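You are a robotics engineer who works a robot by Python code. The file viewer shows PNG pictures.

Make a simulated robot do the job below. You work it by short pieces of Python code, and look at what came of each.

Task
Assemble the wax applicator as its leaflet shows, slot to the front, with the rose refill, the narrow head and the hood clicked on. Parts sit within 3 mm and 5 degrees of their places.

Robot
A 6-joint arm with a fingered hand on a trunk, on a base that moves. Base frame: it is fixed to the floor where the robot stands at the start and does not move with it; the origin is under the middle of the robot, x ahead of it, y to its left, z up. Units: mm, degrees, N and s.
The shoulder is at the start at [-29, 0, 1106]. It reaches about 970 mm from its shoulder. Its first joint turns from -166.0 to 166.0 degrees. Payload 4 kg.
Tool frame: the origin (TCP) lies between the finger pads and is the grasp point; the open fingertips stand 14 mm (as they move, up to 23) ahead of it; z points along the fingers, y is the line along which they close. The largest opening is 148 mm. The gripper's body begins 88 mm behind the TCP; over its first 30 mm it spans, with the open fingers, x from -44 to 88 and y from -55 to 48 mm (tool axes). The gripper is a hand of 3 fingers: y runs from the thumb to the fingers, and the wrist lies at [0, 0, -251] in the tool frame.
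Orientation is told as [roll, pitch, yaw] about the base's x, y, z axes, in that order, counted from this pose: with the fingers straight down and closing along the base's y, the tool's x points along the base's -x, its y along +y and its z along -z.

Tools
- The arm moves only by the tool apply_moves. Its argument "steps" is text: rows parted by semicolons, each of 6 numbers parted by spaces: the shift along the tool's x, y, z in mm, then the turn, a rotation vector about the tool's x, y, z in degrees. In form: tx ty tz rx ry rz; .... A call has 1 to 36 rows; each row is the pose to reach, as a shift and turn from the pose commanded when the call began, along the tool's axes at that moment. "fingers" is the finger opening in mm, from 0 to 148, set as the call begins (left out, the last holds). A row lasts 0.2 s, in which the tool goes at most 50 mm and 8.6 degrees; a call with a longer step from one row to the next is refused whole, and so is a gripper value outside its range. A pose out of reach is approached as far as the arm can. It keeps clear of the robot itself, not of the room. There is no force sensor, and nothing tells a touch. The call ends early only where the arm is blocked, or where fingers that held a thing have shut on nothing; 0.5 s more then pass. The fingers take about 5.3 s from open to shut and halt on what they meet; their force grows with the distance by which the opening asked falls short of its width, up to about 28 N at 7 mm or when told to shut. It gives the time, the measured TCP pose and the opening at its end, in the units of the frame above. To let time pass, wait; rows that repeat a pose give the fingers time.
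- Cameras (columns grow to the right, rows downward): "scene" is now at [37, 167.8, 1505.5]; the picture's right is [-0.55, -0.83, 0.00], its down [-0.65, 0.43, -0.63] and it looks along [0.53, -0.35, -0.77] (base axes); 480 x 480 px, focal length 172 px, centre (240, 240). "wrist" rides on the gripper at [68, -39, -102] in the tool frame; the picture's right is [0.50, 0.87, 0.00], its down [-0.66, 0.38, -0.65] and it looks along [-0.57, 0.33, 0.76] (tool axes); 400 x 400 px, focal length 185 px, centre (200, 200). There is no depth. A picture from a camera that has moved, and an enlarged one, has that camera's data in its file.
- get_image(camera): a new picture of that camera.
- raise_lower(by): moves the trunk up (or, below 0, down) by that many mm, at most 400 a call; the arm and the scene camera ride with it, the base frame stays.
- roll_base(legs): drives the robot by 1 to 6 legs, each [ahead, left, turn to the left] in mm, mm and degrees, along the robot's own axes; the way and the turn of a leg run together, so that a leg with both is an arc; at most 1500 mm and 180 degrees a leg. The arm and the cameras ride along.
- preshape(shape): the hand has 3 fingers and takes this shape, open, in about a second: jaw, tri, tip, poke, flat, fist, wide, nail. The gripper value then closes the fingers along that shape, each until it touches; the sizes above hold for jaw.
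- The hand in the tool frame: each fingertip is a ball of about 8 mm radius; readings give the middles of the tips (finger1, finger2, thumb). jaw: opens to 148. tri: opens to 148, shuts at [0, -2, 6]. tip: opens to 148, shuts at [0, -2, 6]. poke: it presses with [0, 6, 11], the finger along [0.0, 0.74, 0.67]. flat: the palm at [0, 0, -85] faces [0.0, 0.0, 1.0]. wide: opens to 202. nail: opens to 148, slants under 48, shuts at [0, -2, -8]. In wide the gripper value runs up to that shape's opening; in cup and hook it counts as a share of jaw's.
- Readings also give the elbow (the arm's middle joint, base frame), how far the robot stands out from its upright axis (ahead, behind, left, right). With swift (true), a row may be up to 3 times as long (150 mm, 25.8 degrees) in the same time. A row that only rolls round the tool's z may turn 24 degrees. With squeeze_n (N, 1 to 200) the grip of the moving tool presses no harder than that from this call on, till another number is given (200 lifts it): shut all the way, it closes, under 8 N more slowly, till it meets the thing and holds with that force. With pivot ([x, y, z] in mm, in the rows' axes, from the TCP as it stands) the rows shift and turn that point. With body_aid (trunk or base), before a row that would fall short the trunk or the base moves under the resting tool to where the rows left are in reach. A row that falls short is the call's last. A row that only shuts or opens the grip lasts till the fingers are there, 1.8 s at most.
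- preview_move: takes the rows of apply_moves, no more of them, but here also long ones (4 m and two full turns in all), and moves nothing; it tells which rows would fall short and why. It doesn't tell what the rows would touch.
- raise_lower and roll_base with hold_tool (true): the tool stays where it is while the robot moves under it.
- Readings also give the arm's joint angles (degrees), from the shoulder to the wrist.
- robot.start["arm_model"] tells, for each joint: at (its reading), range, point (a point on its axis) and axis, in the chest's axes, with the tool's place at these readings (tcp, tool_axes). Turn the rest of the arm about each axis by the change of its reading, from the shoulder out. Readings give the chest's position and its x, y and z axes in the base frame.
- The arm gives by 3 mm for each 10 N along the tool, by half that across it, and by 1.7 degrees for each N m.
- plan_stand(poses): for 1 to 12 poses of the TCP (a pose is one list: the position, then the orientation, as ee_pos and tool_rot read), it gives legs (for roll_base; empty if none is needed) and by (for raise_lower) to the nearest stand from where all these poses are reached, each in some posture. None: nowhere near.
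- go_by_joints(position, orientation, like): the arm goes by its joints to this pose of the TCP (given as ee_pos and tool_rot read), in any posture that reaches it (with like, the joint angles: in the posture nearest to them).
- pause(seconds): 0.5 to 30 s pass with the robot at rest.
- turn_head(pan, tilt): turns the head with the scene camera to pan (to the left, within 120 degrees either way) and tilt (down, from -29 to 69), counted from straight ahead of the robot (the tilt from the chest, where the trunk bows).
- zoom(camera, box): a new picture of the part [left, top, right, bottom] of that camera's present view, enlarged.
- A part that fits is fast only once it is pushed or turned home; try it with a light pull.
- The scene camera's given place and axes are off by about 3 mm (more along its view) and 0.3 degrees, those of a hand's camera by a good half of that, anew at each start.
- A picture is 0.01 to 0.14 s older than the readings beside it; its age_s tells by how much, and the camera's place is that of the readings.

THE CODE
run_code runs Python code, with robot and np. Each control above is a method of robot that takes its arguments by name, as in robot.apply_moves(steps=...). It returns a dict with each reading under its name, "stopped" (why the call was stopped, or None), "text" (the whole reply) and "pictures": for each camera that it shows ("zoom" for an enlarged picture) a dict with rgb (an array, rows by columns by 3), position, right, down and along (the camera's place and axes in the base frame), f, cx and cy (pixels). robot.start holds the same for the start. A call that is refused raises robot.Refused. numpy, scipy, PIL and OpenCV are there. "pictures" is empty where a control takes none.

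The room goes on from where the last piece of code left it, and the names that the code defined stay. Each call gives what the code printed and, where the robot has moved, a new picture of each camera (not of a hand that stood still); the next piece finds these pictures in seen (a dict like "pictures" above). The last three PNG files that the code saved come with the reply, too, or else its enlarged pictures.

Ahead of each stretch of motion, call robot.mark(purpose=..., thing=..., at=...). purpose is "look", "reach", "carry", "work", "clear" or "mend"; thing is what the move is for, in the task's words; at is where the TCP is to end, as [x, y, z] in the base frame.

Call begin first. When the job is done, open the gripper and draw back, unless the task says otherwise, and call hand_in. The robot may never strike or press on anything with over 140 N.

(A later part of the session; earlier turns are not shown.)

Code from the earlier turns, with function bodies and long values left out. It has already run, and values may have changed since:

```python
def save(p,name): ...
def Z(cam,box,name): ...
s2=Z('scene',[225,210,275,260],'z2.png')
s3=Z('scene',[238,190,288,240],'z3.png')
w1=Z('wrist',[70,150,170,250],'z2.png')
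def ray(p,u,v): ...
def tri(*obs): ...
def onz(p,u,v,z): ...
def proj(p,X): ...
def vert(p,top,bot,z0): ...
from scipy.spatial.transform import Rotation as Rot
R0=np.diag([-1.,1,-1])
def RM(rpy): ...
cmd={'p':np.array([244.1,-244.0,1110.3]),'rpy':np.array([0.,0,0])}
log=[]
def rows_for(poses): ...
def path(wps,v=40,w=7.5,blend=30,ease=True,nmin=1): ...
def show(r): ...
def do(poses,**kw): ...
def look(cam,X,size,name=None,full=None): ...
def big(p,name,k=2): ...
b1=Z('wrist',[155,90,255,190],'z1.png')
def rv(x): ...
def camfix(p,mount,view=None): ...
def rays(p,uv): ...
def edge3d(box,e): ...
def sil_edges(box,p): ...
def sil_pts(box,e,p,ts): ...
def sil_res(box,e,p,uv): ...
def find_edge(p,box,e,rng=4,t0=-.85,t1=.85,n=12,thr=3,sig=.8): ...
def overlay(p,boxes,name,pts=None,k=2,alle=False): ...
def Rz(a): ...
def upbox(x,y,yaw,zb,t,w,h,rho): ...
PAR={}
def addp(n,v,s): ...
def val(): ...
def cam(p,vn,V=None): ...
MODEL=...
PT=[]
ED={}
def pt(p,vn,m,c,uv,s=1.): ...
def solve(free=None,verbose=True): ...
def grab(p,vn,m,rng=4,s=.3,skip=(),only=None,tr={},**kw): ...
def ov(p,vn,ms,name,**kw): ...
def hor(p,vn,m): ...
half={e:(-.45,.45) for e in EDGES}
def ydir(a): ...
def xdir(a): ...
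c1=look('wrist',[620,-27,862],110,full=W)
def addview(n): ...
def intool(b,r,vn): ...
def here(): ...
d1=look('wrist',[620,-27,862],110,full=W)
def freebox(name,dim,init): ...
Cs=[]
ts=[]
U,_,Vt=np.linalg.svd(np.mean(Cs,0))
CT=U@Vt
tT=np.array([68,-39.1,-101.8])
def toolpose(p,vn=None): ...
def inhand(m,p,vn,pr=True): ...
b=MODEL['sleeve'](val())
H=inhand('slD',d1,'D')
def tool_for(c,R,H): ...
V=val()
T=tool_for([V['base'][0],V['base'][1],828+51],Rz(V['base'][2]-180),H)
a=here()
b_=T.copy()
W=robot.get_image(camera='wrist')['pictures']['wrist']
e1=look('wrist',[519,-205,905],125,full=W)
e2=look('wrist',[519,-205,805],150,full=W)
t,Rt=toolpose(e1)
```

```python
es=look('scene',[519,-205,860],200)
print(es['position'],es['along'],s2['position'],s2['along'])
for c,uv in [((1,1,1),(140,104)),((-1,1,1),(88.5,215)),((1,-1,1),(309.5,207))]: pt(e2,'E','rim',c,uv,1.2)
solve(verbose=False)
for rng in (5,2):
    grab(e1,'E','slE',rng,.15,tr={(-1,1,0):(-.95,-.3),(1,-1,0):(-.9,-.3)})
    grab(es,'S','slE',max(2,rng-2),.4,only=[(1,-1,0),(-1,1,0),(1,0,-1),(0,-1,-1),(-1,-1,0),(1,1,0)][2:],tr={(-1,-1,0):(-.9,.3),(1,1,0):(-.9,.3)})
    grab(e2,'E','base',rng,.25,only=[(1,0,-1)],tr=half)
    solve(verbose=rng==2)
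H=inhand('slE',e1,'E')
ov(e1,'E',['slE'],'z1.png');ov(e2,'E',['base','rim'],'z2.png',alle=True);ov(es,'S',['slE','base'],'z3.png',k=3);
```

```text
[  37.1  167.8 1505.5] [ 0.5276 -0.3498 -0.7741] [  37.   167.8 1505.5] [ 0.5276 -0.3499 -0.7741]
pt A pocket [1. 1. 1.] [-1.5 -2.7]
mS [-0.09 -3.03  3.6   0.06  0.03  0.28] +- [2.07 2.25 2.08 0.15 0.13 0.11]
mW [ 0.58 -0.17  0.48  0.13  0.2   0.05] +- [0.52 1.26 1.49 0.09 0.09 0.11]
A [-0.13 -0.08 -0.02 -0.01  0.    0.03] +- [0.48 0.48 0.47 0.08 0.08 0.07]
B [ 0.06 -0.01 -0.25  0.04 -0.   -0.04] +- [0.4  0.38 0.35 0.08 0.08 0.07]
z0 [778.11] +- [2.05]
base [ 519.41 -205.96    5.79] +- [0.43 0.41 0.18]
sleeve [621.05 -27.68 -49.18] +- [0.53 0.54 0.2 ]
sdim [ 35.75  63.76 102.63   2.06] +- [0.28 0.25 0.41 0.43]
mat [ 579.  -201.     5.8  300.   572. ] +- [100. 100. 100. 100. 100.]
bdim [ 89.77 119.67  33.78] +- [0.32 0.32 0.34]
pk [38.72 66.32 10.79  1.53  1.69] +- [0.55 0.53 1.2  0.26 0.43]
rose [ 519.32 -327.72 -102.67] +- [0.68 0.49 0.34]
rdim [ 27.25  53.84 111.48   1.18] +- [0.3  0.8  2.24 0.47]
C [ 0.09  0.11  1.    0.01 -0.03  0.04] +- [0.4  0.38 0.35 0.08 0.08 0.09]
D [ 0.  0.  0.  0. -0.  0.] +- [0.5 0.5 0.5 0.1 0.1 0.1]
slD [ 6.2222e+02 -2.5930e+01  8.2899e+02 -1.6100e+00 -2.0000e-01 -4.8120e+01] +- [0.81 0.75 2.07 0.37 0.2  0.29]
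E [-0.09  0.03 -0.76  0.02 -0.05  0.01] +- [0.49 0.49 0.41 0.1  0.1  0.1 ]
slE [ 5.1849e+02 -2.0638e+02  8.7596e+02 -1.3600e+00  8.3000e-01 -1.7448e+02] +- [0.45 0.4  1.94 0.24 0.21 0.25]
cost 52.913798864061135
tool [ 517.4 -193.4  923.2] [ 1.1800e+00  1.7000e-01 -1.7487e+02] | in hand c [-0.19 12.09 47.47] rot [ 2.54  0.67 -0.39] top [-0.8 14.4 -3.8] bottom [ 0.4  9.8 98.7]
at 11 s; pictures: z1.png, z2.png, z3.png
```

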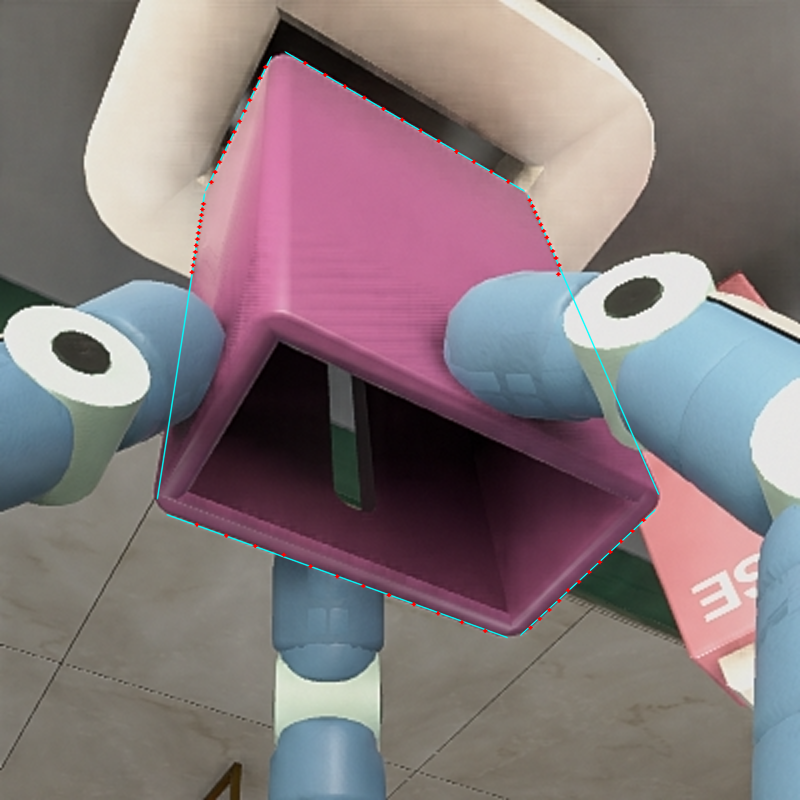

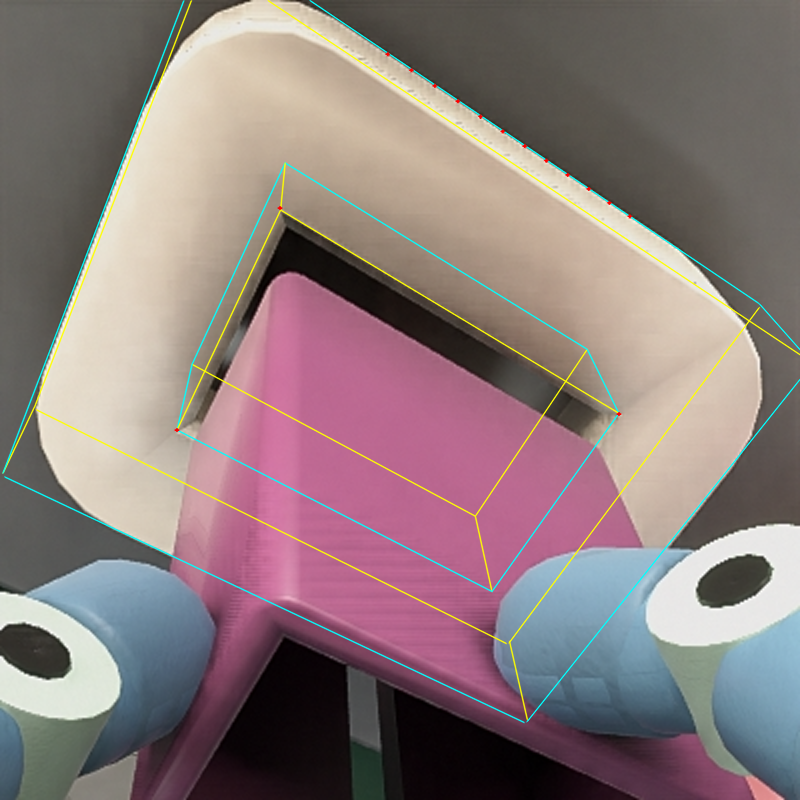

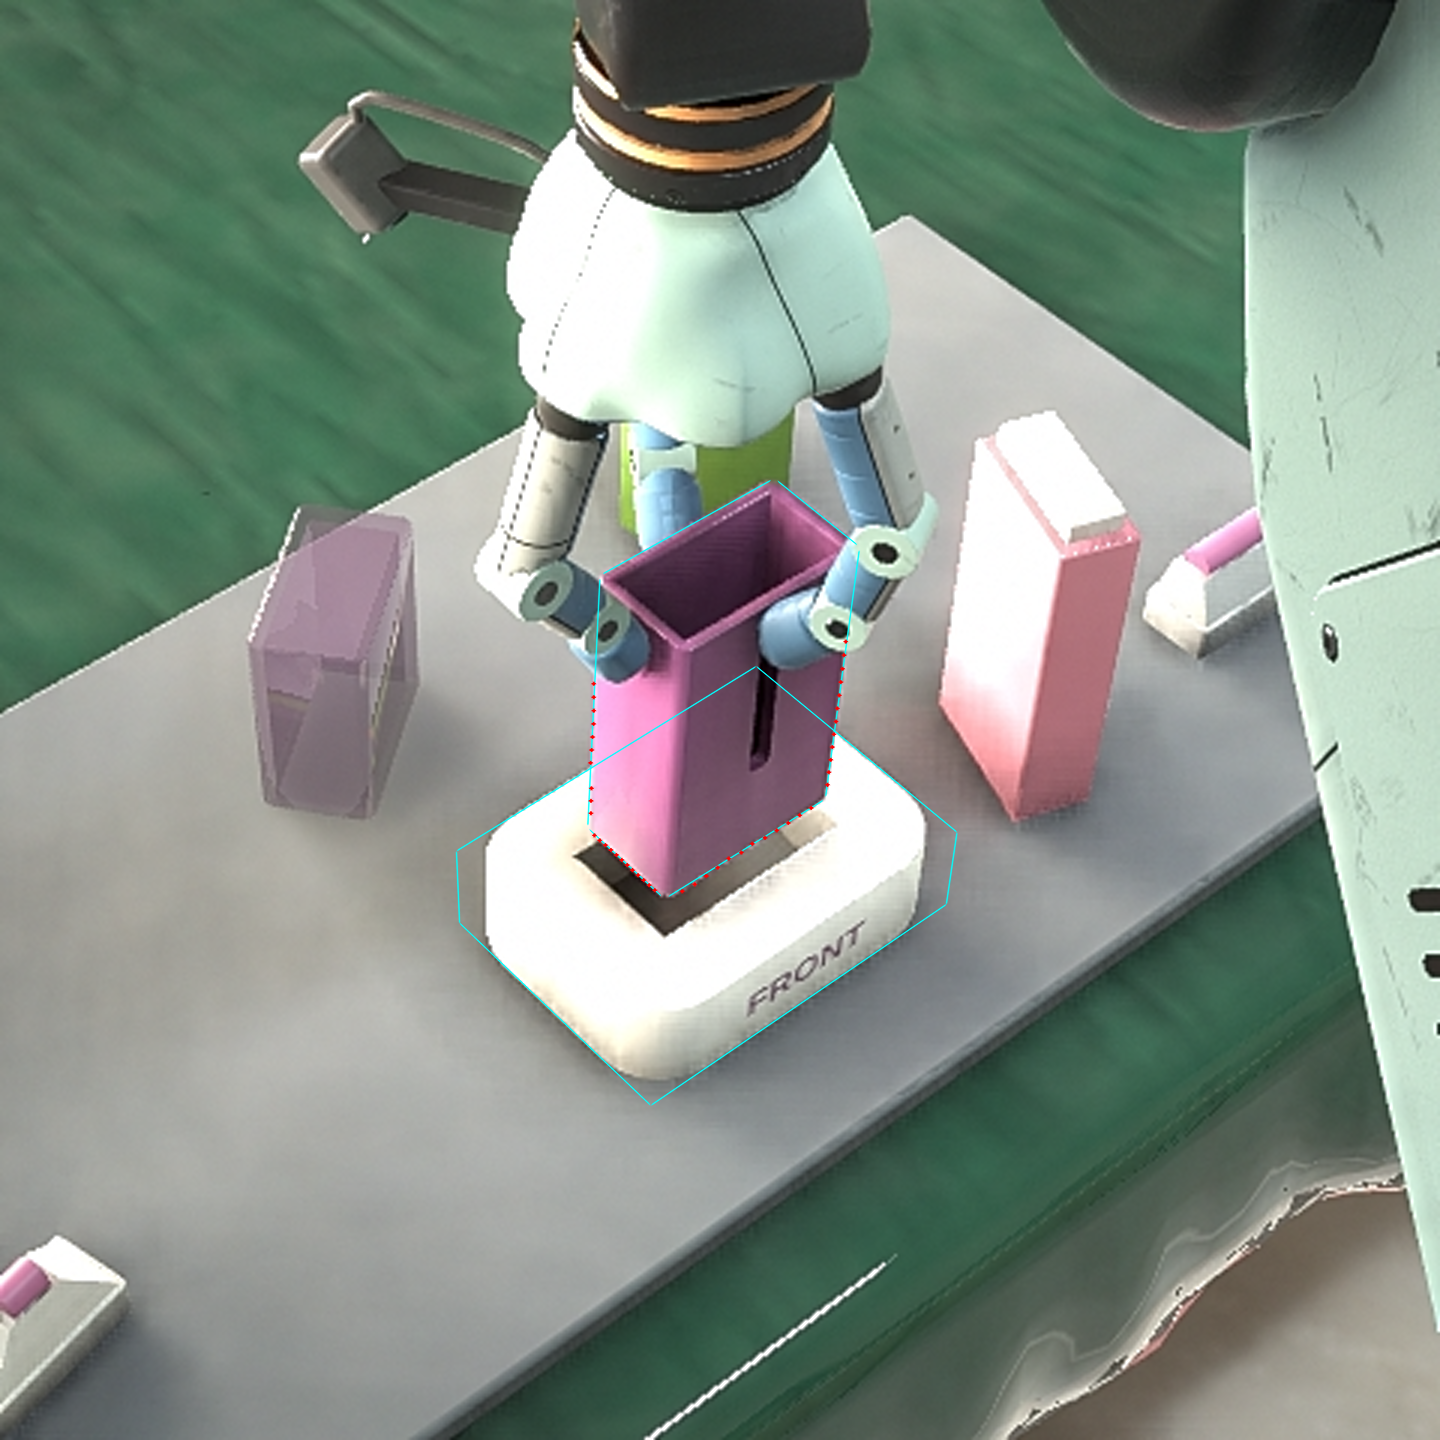

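```python
def delta_for(m,c,R):
    b=MODEL[m](val());D=R@b[1].T;t=np.array(c)+D@(cmd['p']-b[0]);e=Rot.from_matrix(D@RM(cmd['rpy'])@R0).as_euler('xyz',degrees=True)
    if e[2]>90:e[2]-=360
    return np.r_[t,e]
np.set_printoptions(suppress=True)
V=val();bx_,by_,ba=V['base'];hh=V['sdim'][2]/2;zf=V['z0'][0]+V['pk'][2]
T1=delta_for('slE',[bx_,by_,817+hh],Rz(ba-180));T2=delta_for('slE',[bx_,by_,zf-1+hh],Rz(ba-180));print(T1,T2)
robot.mark(purpose='carry',thing='sleeve into the base',at=[float(x) for x in T2[:3]])
r=do(path([T1,T2],v=6,w=1,blend=3))
W=robot.get_image(camera='wrist')['pictures']['wrist']
f1=look('wrist',[519,-205,855],150,full=W);addview('F');fs=look('scene',[519,-205,840],200)
t,Rt=toolpose(f1);freebox('slF','sdim',(t+Rt@H[0],Rt@H[1]));print(PAR['slF'][0])
ov(f1,'F',['slF','rim'],'z1.png');ov(fs,'S',['slF','base'],'z2.png');
```

```text
[ 518.24211499 -191.54016306  916.08138589    2.67562732   -0.69516273
 -174.69917031] [ 518.24211499 -191.54016306  886.98201516    2.67562732   -0.69516273
 -174.69917031]
{'stopped': None, 'clock': 12.8, 'ee_pos': [518.2, -192.2, 887.4], 'tool_rot': [2.7, -0.5, -174.5], 'opening': 39.3, 'fingertips': [[22.7, 13.5, 5.1], [-23.7, 14.8, 6.3], [-0.1, -24.4, 4.7]], 'joint angles': [18.5, 37.5, 0.0, 86.3, 0.1, 47.4, 66.1], 'chest position': [-59.8, -0.2, 1111.0]}
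cmd [ 518.2 -191.5  887. ] [   2.68   -0.7  -174.7 ]
[ 517.68327979 -205.88936945  841.82443169    0.04638695    0.21876284
 -173.98313457]
at 13 s; pictures: scene, wrist, z1.png, z2.png
```

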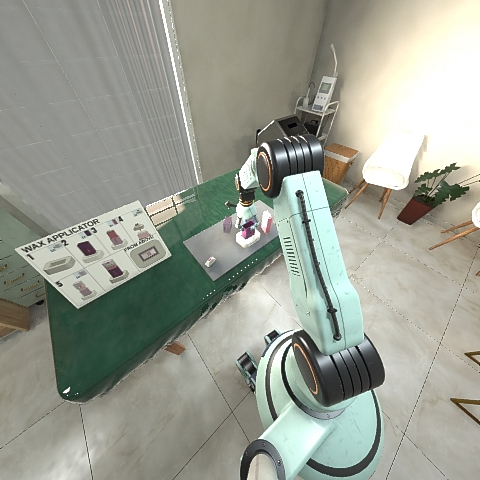

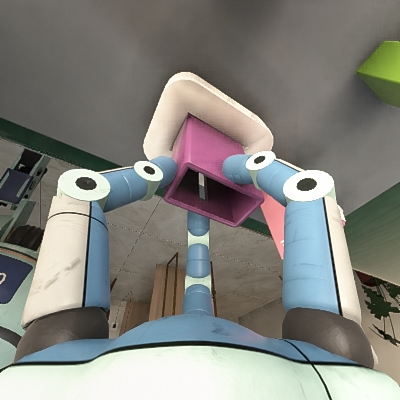

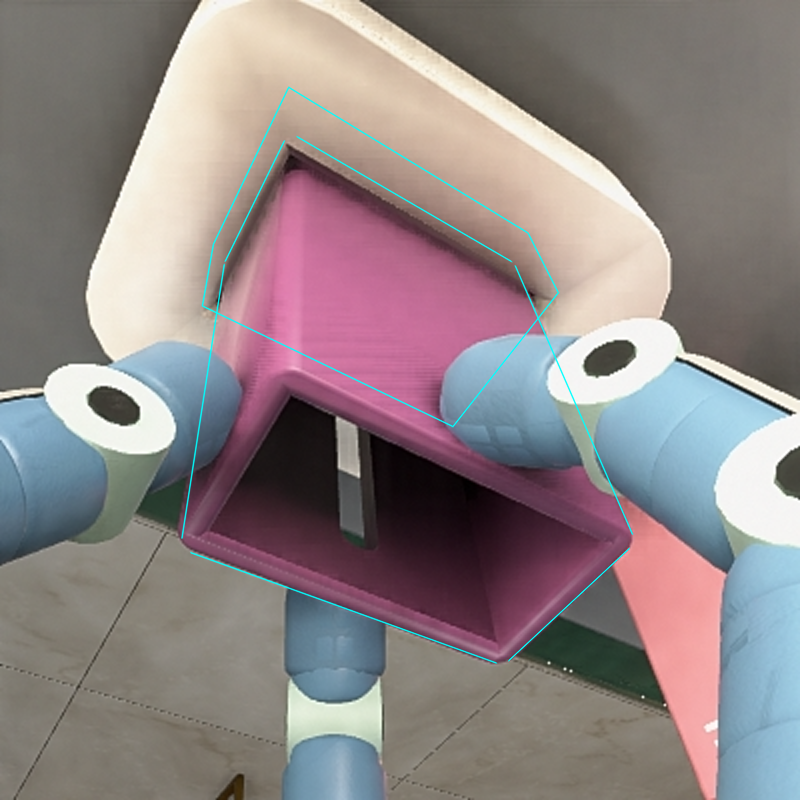

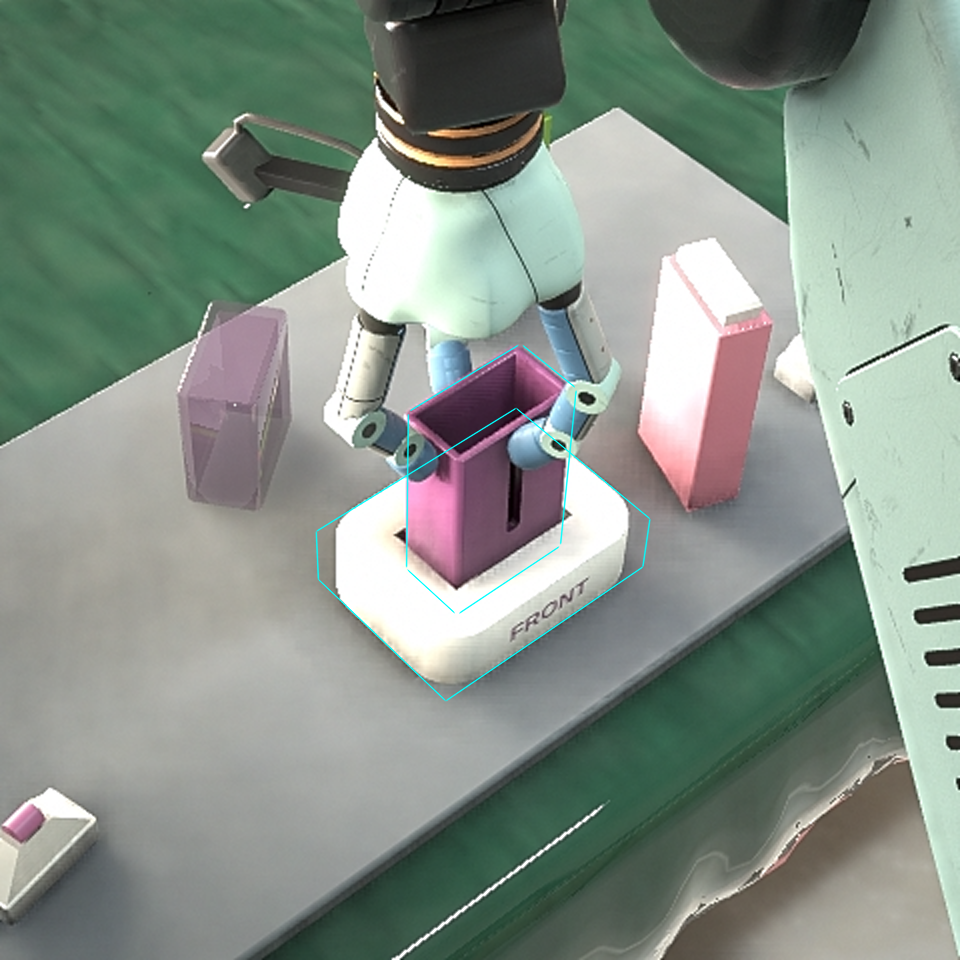

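```python
def fit_sl(name,pw,vn,ps,rngs=(4,2)):
    for rng in rngs:
        grab(pw,vn,name,rng,.15,only=[(1,0,1),(0,1,1),(-1,1,0),(1,-1,0)],tr={(-1,1,0):(-.5,-.3),(1,-1,0):(-.5,-.3)})
        grab(ps,'S',name,2,.3,only=[(-1,-1,0),(1,1,0),(-1,0,1),(0,1,1)],tr={(-1,-1,0):(-.4,.2),(1,1,0):(-.4,.3)})
        grab(pw,vn,'rim',rng,.2,only=[(1,0,1),(0,1,1)],tr={(1,0,1):(-.2,.9),(0,1,1):(0,.9)})
        solve([name,vn],verbose=rng==rngs[-1])
fit_sl('slF',f1,'F',fs);inhand('slF',f1,'F')
robot.mark(purpose='work',thing='press the sleeve home in the base',at=[518.6,-191.5,884])
a=here();a[2]-=3;a[0]+=.4
r=do(path([a],v=3))
W=robot.get_image(camera='wrist')['pictures']['wrist']
g1=look('wrist',[519,-205,855],150,full=W);addview('G');gs=look('scene',[519,-205,840],200)
freebox('slG','sdim',MODEL['slF'](val()));fit_sl('slG',g1,'G',gs,(6,2));inhand('slG',g1,'G')
ov(g1,'G',['slG','rim'],'z1.png');ov(gs,'S',['slG','base'],'z2.png');
```

```text
pt A pocket [1. 1. 1.] [-1.5 -2.7]
slF [ 518.69 -205.5   840.94    0.6     0.19 -173.84] +- [0.14 0.13 0.24 0.26 0.24 0.36]
F [ 0.69  0.46 -0.78  0.08 -0.13  0.03] +- [0.28 0.28 0.32 0.09 0.09 0.1 ]
cost 62.410641523650135
tool [ 517.8 -191.1  887.7] [   2.52   -0.3  -174.36] | in hand c [-0.27 12.35 47.34] rot [ 1.92  0.5  -0.51] top [-0.7 14.1 -3.9] bottom [ 0.2 10.6 98.6]
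{'stopped': None, 'clock': 13.7, 'ee_pos': [519.2, -190.7, 887.7], 'tool_rot': [2.6, -0.3, -174.5], 'opening': 39.3, 'fingertips': [[22.3, 15.5, 5.2], [-23.5, 14.2, 5.4], [-0.1, -24.4, 4.7]], 'joint angles': [18.4, 37.7, 0.0, 86.2, 0.1, 47.2, 66.2], 'chest position': [-60.2, -0.3, 1111.0]}
cmd [ 518.6 -191.5  884. ] [   2.68   -0.7  -174.7 ]
pt A pocket [1. 1. 1.] [-1.5 -2.7]
slG [ 519.25 -205.44  839.91   -0.07    0.47 -173.69] +- [0.16 0.18 0.24 0.28 0.24 0.36]
G [ 0.91  0.12 -0.52  0.04 -0.15  0.05] +- [0.27 0.31 0.33 0.09 0.09 0.1 ]
cost 72.43117893007869
tool [ 518.2 -191.1  886.3] [   2.73   -0.15 -174.37] | in hand c [-0.24 12.16 47.06] rot [ 2.8   0.63 -0.66] top [-0.8 14.7 -4.2] bottom [ 0.3  9.6 98.3]
at 14 s; pictures: scene, wrist, z1.png, z2.png
```

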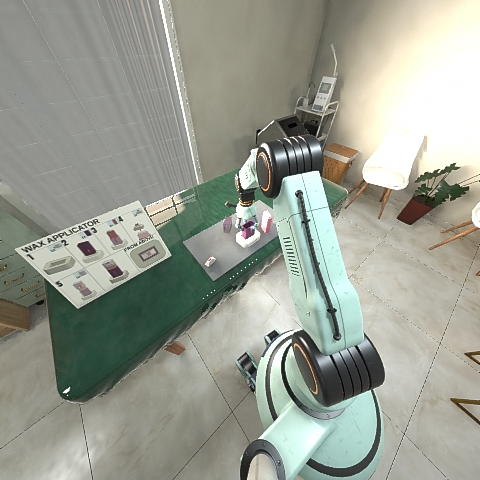

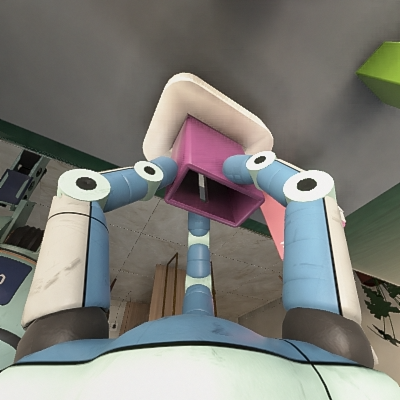

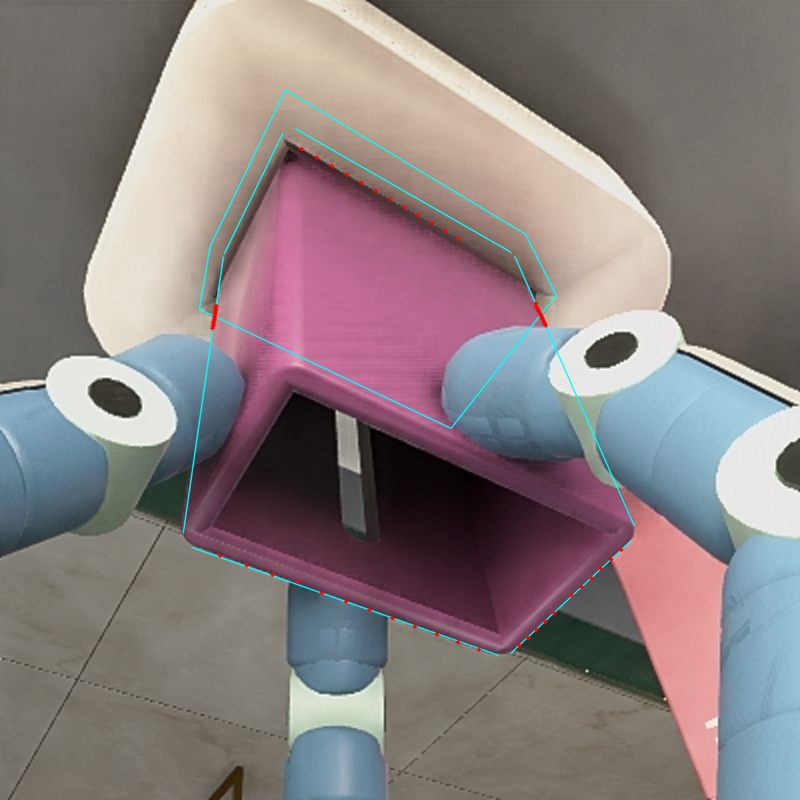

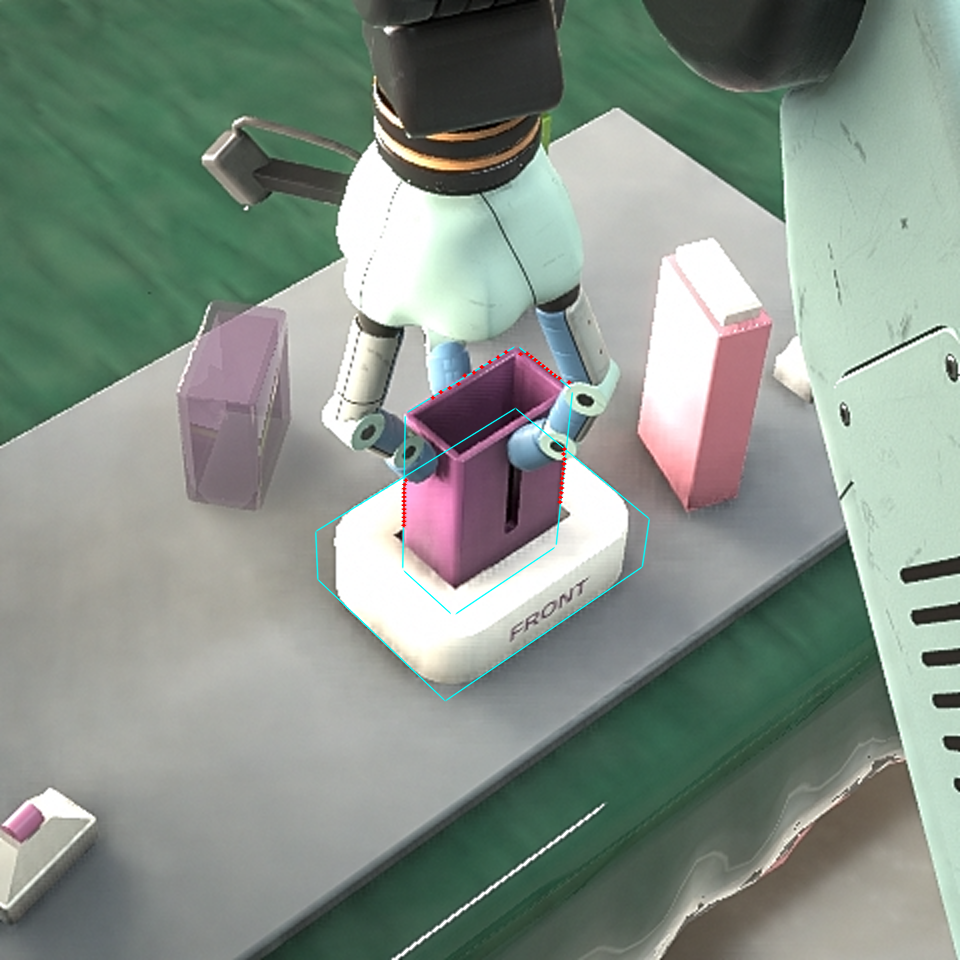

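```python
robot.mark(purpose='clear',thing='sleeve',at=[518.6,-191.5,920])
a=here();a[2]=920
r=do([here()]+path([a],v=25),fingers=58)
robot.mark(purpose='reach',thing='rose refill',at=[507,-325,886])
r=do(path([[515,-230,945,0,0,-155],[507.1,-325,940,0,0,-102.7]],v=35,w=8,blend=40))
W=robot.get_image(camera='wrist')['pictures']['wrist'];h0=W
h1=look('wrist',[519,-328,860],110,full=W);addview('H');h2=look('wrist',[519,-215,860],100,full=W)
S=robot.get_image(camera='scene')['pictures']['scene'];hs=look('scene',[519,-205,840],200,full=S)
freebox('slH','sdim',MODEL['slG'](val()))
ov(h1,'H',['rose'],'z1.png',alle=True);ov(h2,'H',['slH'],'z2.png',alle=True);ov(hs,'S',['slH','base'],'z3.png');
```

```text
{'stopped': None, 'clock': 15.7, 'ee_pos': [518.8, -191.3, 918.8], 'tool_rot': [2.7, -0.3, -174.4], 'opening': 57.6, 'fingertips': [[32.4, 19.1, 6.3], [-32.2, 20.0, 6.4], [0.3, -37.5, 5.5]], 'joint angles': [18.6, 34.8, 0.0, 85.3, 0.1, 51.0, 66.1], 'chest position': [-59.9, -0.2, 1111.0]}
cmd [ 518.6 -191.5  920. ] [   2.68   -0.7  -174.7 ]
{'stopped': None, 'clock': 18.3, 'ee_pos': [507.2, -325.8, 940.0], 'tool_rot': [0.2, 0.3, -102.7], 'opening': 57.6, 'fingertips': [[32.4, 19.1, 6.3], [-32.2, 20.0, 6.4], [0.3, -37.5, 5.5]], 'joint angles': [32.3, 41.5, 0.0, 70.1, 5.5, 61.3, -22.0], 'chest position': [-59.9, -0.2, 1111.0]}
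cmd [ 507.1 -325.   940. ] [   0.     0.  -102.7]
at 18 s; pictures: scene, wrist, z1.png, z2.png, z3.png
```

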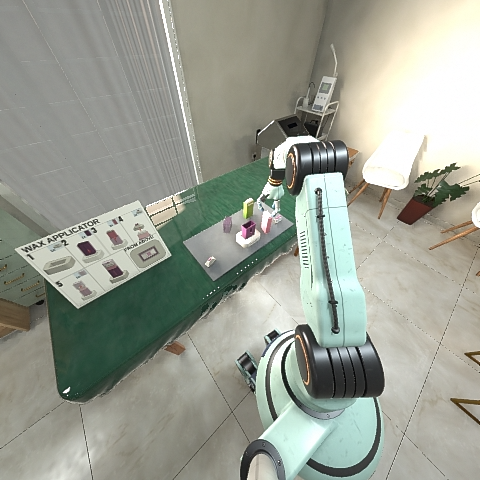

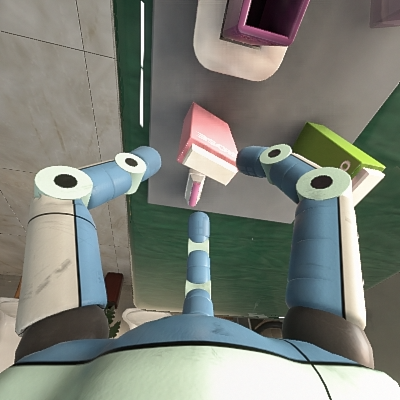

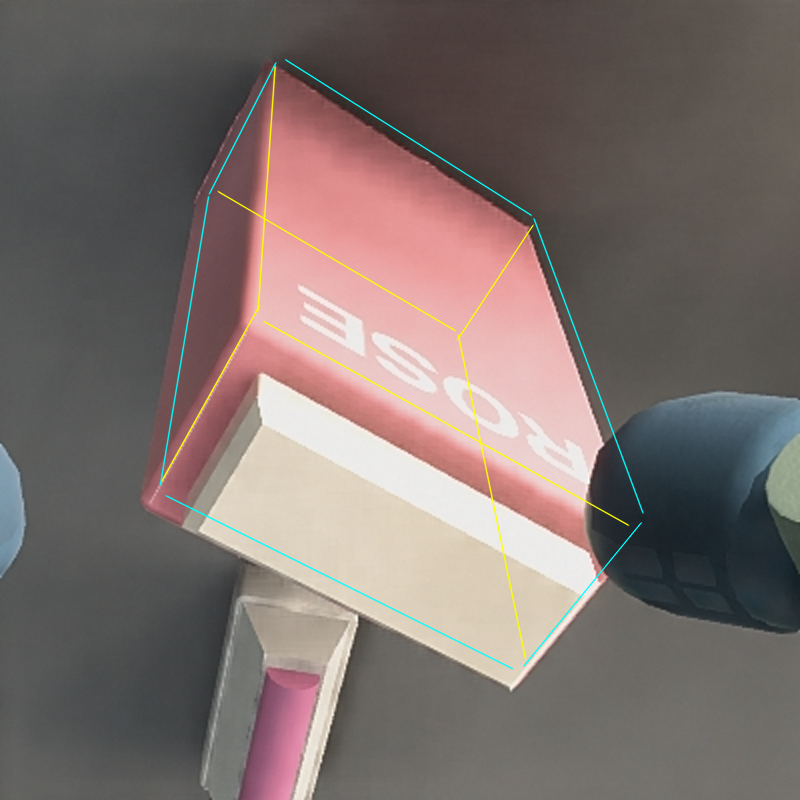

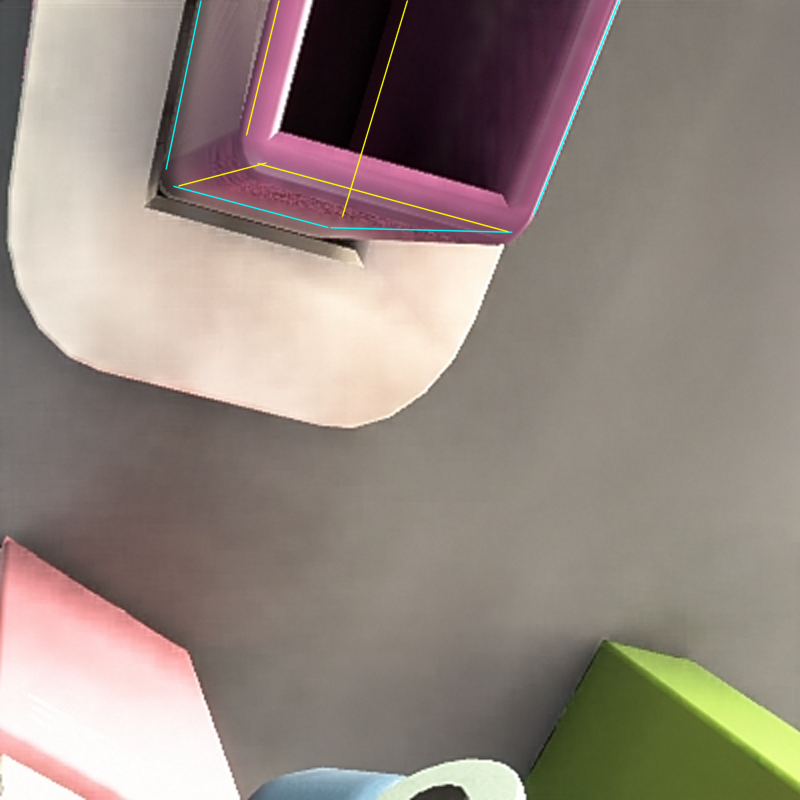

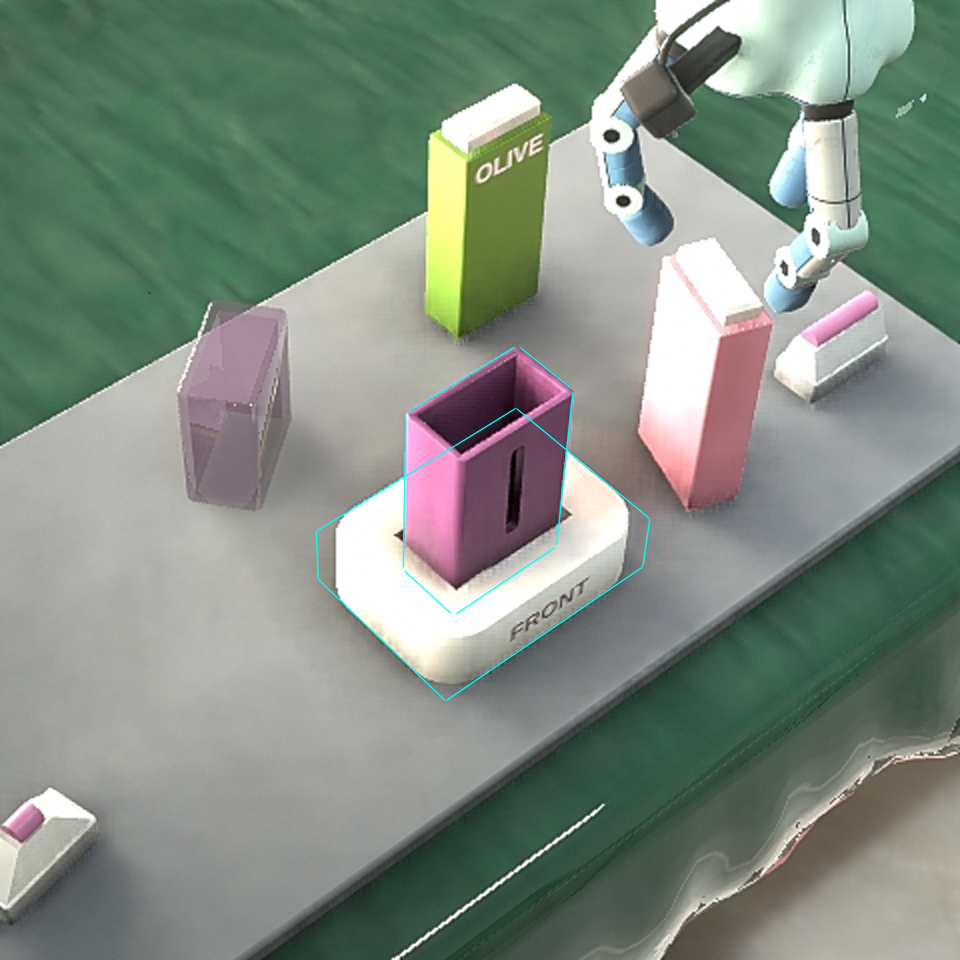

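```python
VS=[.7,.7,.7,.15,.15,.15]
for n in 'ABCDEFGH': PAR[n][2][:]=VS
def addview(n): addp(n,np.zeros(6),VS)
def drop(*names):
    for k in [k for k,v in ED.items() if k[1] in names or v[1] in names]: del ED[k]
    PT[:]=[t for t in PT if t[2] not in names and t[1] not in names]
    for n in names: PAR.pop(n,None)
drop('slD','D','slF','F','slG','G','mat','slH')
PT[:]=[t for t in PT if not(t[1]=='A' and tuple(t[3])==(1,1,1))]
addp('slH',[519.3,-205.5,6],10)
MODEL['slH']=lambda V:upbox(*V['slH'],V['z0'][0]+V['pk'][2],*V['sdim'])
addp('ndim',[18,46,9,.2],[5,5,5,.01])
def neck_of(m):
    def f(V):
        b=MODEL[m](V);return (b[0]+b[1][:,2]*(b[2][2]+V['ndim'][2]/2),b[1],V['ndim'][:3]/2,.01)
    return f
MODEL['neck']=neck_of('rose')
for c,uv in [((-1,-1,-1),(135,30)),((1,-1,-1),(97,100)),((-1,1,-1),(265,113.5)),((1,-1,1),(69.5,254))]: pt(h1,'H','rose',c,uv,1.5)
for c,uv in [((-1,-1,1),(131.5,212.5)),((1,-1,1),(100,265)),((1,1,1),(255,342.5)),((-1,1,1),(291.5,298))]: pt(h1,'H','neck',c,uv,1)
for c,uv in [((-1,-1,1),(72.5,103.5)),((1,-1,1),(182,133))]: pt(h2,'H','rim',c,uv,1)
for c,uv in [((-1,-1,1),(294,257.5)),((1,-1,1),(319,250)),((1,1,1),(283.5,200.5)),((-1,1,1),(257,207))]: pt(s3,'S','neck',c,uv,2.5)
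for c,uv in [((1,1,1),(107,220.5)),((-1,1,1),(136,237)),((-1,-1,1),(170,191)),((1,-1,1),(141,174.5))]: pt(w1,'A','neck',c,uv,1.2)
solve(verbose=False)
PT[:]=[t for t in PT if t[2]!='rose']
for rng in (4,2):
    grab(h1,'H','rose',rng,.15,only=[(-1,0,-1),(0,-1,-1),(1,-1,0),(-1,1,0)],tr={(-1,1,0):(-.9,.4)})
    grab(h2,'H','slH',rng,.15,only=[(1,0,1),(1,-1,0)],tr={(1,0,1):(-.95,-.05),(1,-1,0):(-.4,.9)})
    grab(hs,'S','slH',2,.3,only=[(1,0,1),(0,-1,1),(1,1,0),(-1,-1,0)],tr={(1,1,0):(-.4,.9),(-1,-1,0):(-.4,.9)})
    solve(verbose=rng==2)
ov(h1,'H',['rose','neck'],'z1.png',alle=True);ov(w1,'A',['rose','neck'],'z3.png',alle=True,k=3)
q=dict(h2);q['rgb']=np.clip((h2['rgb']/255.)**.5*400,0,255);ov(q,'H',['slH'],'z2.png');
```

```text
pt A pocket [ 1.  1. -1.] [ 0.3 -3. ]
pt A neck [1. 1. 1.] [2.1 1.6]
pt A neck [-1. -1.  1.] [-0.9  1.9]
pt A neck [ 1. -1.  1.] [1.4 3.9]
edge S rose (0, -1, -1) 12 -0.78 0.53
edge A rose (0, -1, -1) 12 -0.7 0.47
edge S slH (0, -1, 1) 12 -0.47 0.4
mS [-1.13 -3.61  1.73  0.02  0.12  0.25] +- [1.94 2.19 2.12 0.14 0.12 0.1 ]
mW [ 0.69 -0.91  0.11  0.02  0.25 -0.02] +- [0.56 1.26 1.51 0.09 0.09 0.11]
A [-0.32 -0.16  0.58 -0.09  0.06 -0.02] +- [0.65 0.64 0.61 0.09 0.1  0.09]
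B [ 0.17 -0.22  0.11  0.06  0.01 -0.07] +- [0.53 0.49 0.42 0.1  0.11 0.09]
z0 [778.19] +- [2.07]
base [ 519.29 -206.24    5.82] +- [0.52 0.49 0.17]
sleeve [620.95 -27.58 -49.14] +- [0.67 0.68 0.21]
sdim [ 35.8   63.88 102.39   1.92] +- [0.28 0.25 0.42 0.43]
bdim [ 90.11 120.01  33.52] +- [0.33 0.33 0.33]
pk [38.78 66.4   8.4   1.54  1.88] +- [0.54 0.54 0.51 0.26 0.45]
rose [ 518.99 -328.21 -102.71] +- [0.63 0.55 0.22]
rdim [ 27.24  55.48 113.14   1.64] +- [0.25 0.38 1.84 0.41]
C [ 0.18 -0.15  1.28  0.02 -0.03  0.04] +- [0.52 0.5  0.44 0.1  0.11 0.13]
E [-0.44 -0.18 -0.86 -0.01 -0.04  0.02] +- [0.63 0.64 0.51 0.14 0.13 0.13]
slE [ 518.5  -206.75  875.6    -1.38    0.81 -174.45] +- [0.53 0.48 1.96 0.26 0.23 0.27]
H [ 0.25  0.77 -1.2  -0.09 -0.1   0.17] +- [0.54 0.55 0.5  0.11 0.1  0.12]
slH [ 519.22 -206.04    8.03] +- [0.58 0.51 0.51]
ndim [15.24 43.51  8.26  0.2 ] +- [0.24 0.3  1.79 0.01]
cost 81.06961360159458
at 18 s; pictures: z1.png, z3.png, z2.png
```

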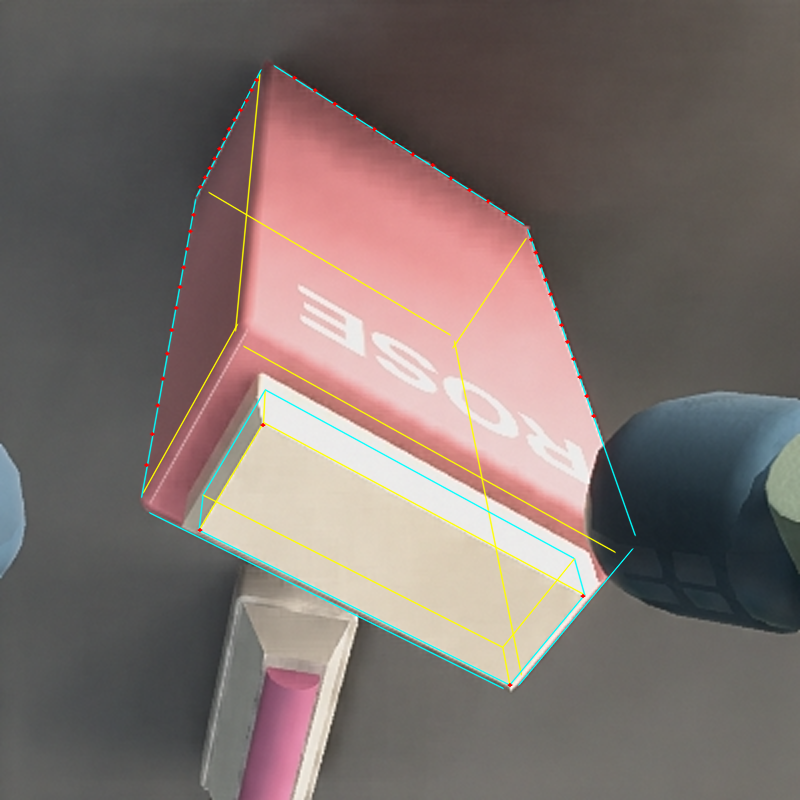

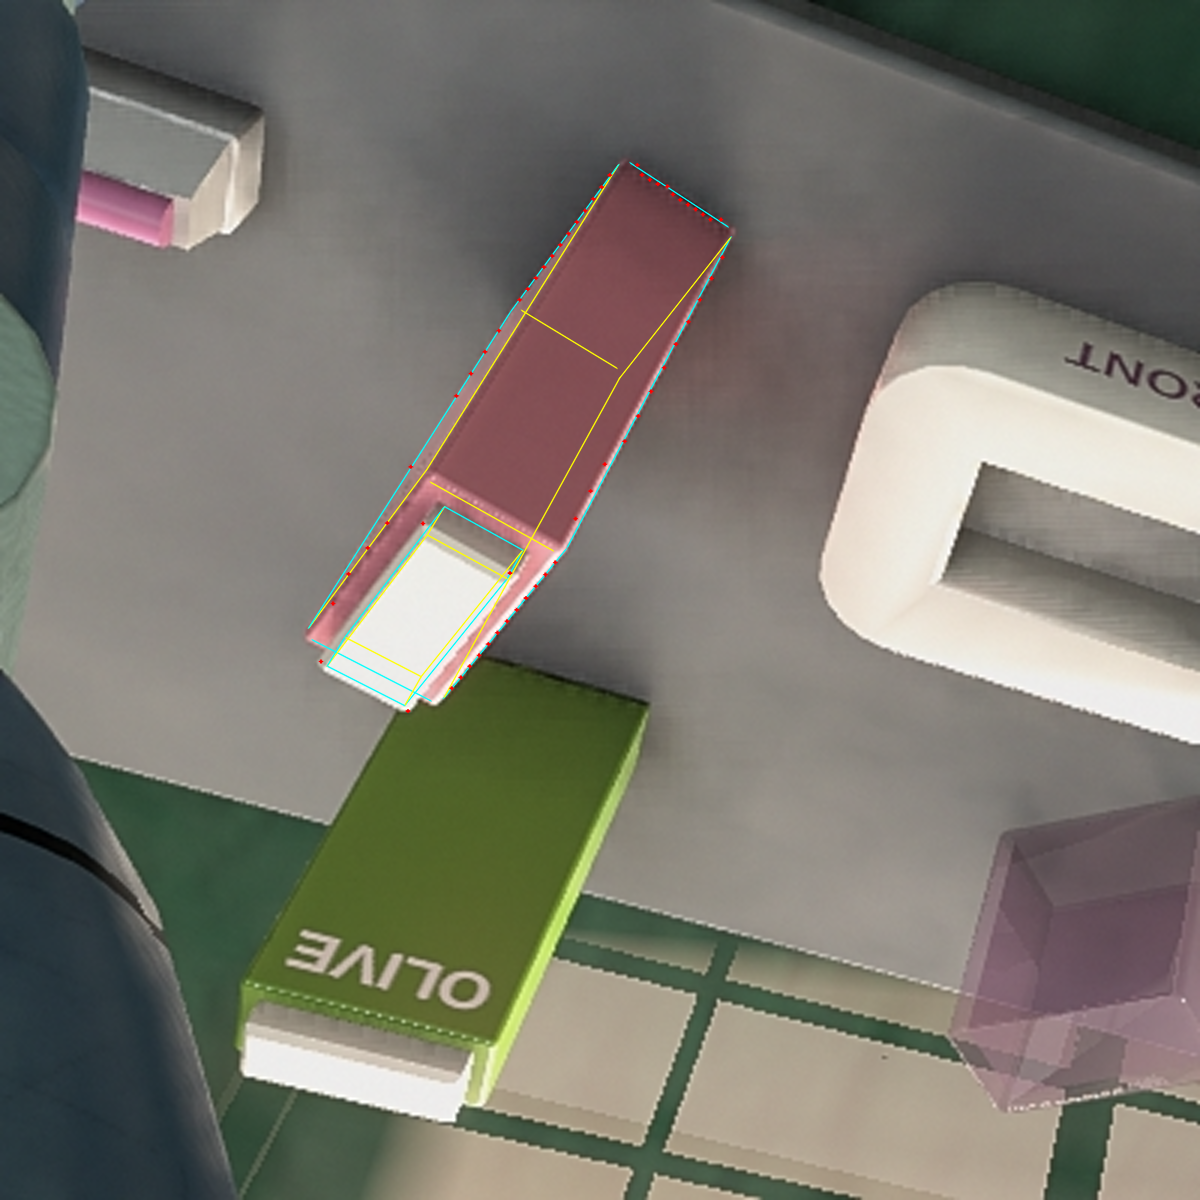

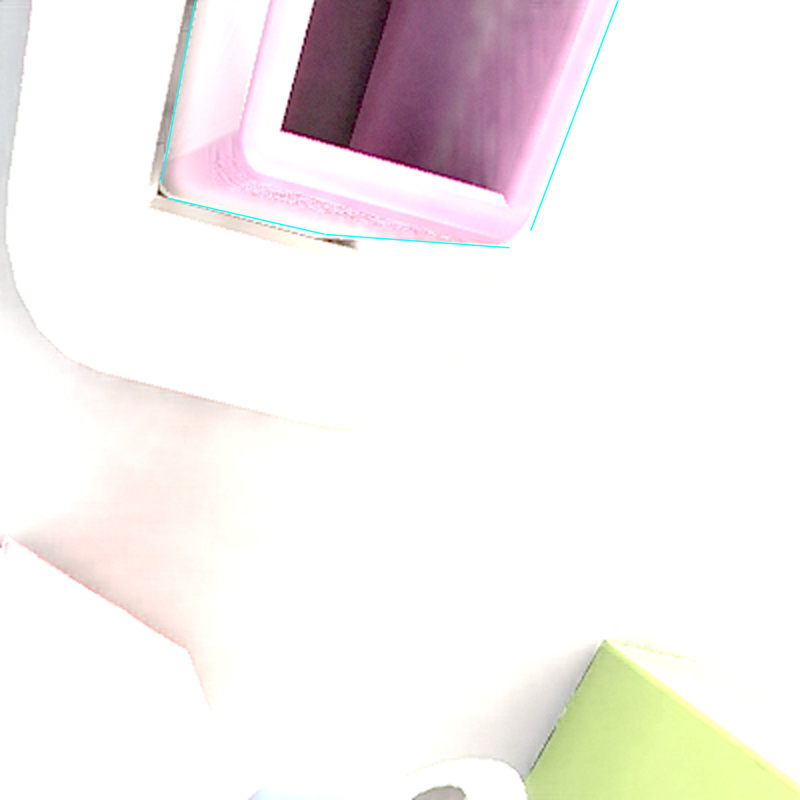

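```python
PT[:]=[t for t in PT if not(t[1]=='A' and t[2]=='neck')]
drop('slH');addp('slH',[519.3,-205.5,6,788.6],10)
MODEL['slH']=lambda V:upbox(*V['slH'],*V['sdim'])
addp('nfoot',[18,46],3)
def foot_of(m):
    def f(V):
        b=MODEL[m](V);return (b[0]+b[1][:,2]*(b[2][2]+3),b[1],np.r_[V['nfoot'],6]/2,.01)
    return f
MODEL['foot']=foot_of('rose')
pt(h1,'H','foot',(-1,-1,-1),(129,186),1);pt(s3,'S','foot',(-1,-1,-1),(292,270),2);pt(s3,'S','foot',(1,-1,-1),(321.5,261.5),2)
for rng in (4,2):
    grab(h2,'H','slH',rng+1,.15,only=[(1,0,1),(1,-1,0)],tr={(1,0,1):(-.95,-.05),(1,-1,0):(-.4,.9)})
    grab(hs,'S','slH',2,.4,only=[(1,0,1),(0,-1,1),(1,1,0),(-1,-1,0)],tr={(1,1,0):(-.4,.9),(-1,-1,0):(-.4,.9)})
    solve(verbose=rng==2)
V=val();bx=MODEL['slH'](V)
for uv in ((176,73),(194,2)):
    o,d=ray(cam(h2,'H'),*uv);n=bx[1][:,0]
    print([np.round(o+d*((bx[0]+n*w_-o)@n)/(d@n),1) for w_ in (14,14.5)])
print([np.round(bx[1].T@(onz(cam(h2,'H'),*uv,889.5)-bx[0]),1) for uv in ((141,65.5),(251,96.5))])
bx=MODEL['sleeve'](V);print([np.round(bx[1].T@(onz(cam(b1,'B'),*uv,878.8)-bx[0]),1) for uv in ((119.5,151),(61,262),(270,367),(346,278))])
ov(h2,'H',['slH'],'z2.png',k=3);ov(hs,'S',['slH'],'z3.png',k=3);
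```

```text
edge B rim (0, 1, 1) 12 -0.33 0.04
edge S rose (0, -1, -1) 12 -0.81 0.53
edge A rose (-1, -1, 0) 12 0.42 0.61
edge A rose (0, -1, -1) 12 -0.57 0.47
mS [-1.99 -3.65  2.05  0.01  0.16  0.28] +- [1.95 2.2  2.11 0.14 0.12 0.1 ]
mW [ 0.72 -0.62  0.24  0.08  0.23  0.01] +- [0.56 1.24 1.49 0.09 0.09 0.11]
A [-0.38 -0.23  0.13 -0.    0.02 -0.03] +- [0.65 0.64 0.63 0.1  0.1  0.09]
B [ 0.13 -0.12  0.08  0.06  0.   -0.1 ] +- [0.53 0.5  0.42 0.1  0.11 0.09]
z0 [778.13] +- [2.03]
base [ 519.19 -206.06    5.86] +- [0.53 0.49 0.17]
sleeve [620.95 -27.51 -49.19] +- [0.67 0.69 0.21]
sdim [ 35.8   63.83 102.61   1.96] +- [0.28 0.25 0.42 0.43]
bdim [ 89.99 119.92  33.6 ] +- [0.33 0.33 0.33]
pk [38.31 66.1  11.    1.75  1.88] +- [0.57 0.55 1.2  0.27 0.45]
rose [ 518.86 -327.96 -102.75] +- [0.63 0.55 0.22]
rdim [ 26.94  55.38 114.5    1.52] +- [0.25 0.38 0.99 0.42]
C [ 0.11 -0.06  1.32  0.03 -0.02  0.04] +- [0.52 0.5  0.44 0.1  0.11 0.13]
E [-0.47  0.   -0.82  0.02 -0.02  0.02] +- [0.63 0.64 0.51 0.14 0.13 0.13]
slE [ 518.41 -206.47  875.76   -1.33    0.74 -174.44] +- [0.53 0.49 1.93 0.26 0.23 0.26]
H [ 0.41  0.42 -0.79  0.02 -0.04  0.18] +- [0.54 0.56 0.54 0.11 0.1  0.12]
ndim [14.83 43.11  8.14  0.2 ] +- [0.25 0.31 0.97 0.01]
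slH [ 519.69 -206.1     8.19  785.69] +- [0.59 0.51 0.56 2.07]
nfoot [18.05 46.8 ] +- [0.84 0.66]
cost 61.2555103631113
[array([ 536.3, -223.2,  797.7]), array([ 536.8, -223. ,  795.6])]
[array([ 533.7, -205.1,  795.6]), array([ 534.1, -204.6,  793.4])]
[array([-15.4, -26.8,  52.5]), array([ 11.8, -27.7,  52.5])]
[array([-14.3, -27.7,  49.4]), array([ 13.3, -27.7,  49.4]), array([13.2, 27.1, 49.4]), array([-14.8,  27.9,  49.4])]
at 18 s; pictures: z2.png, z3.png
```

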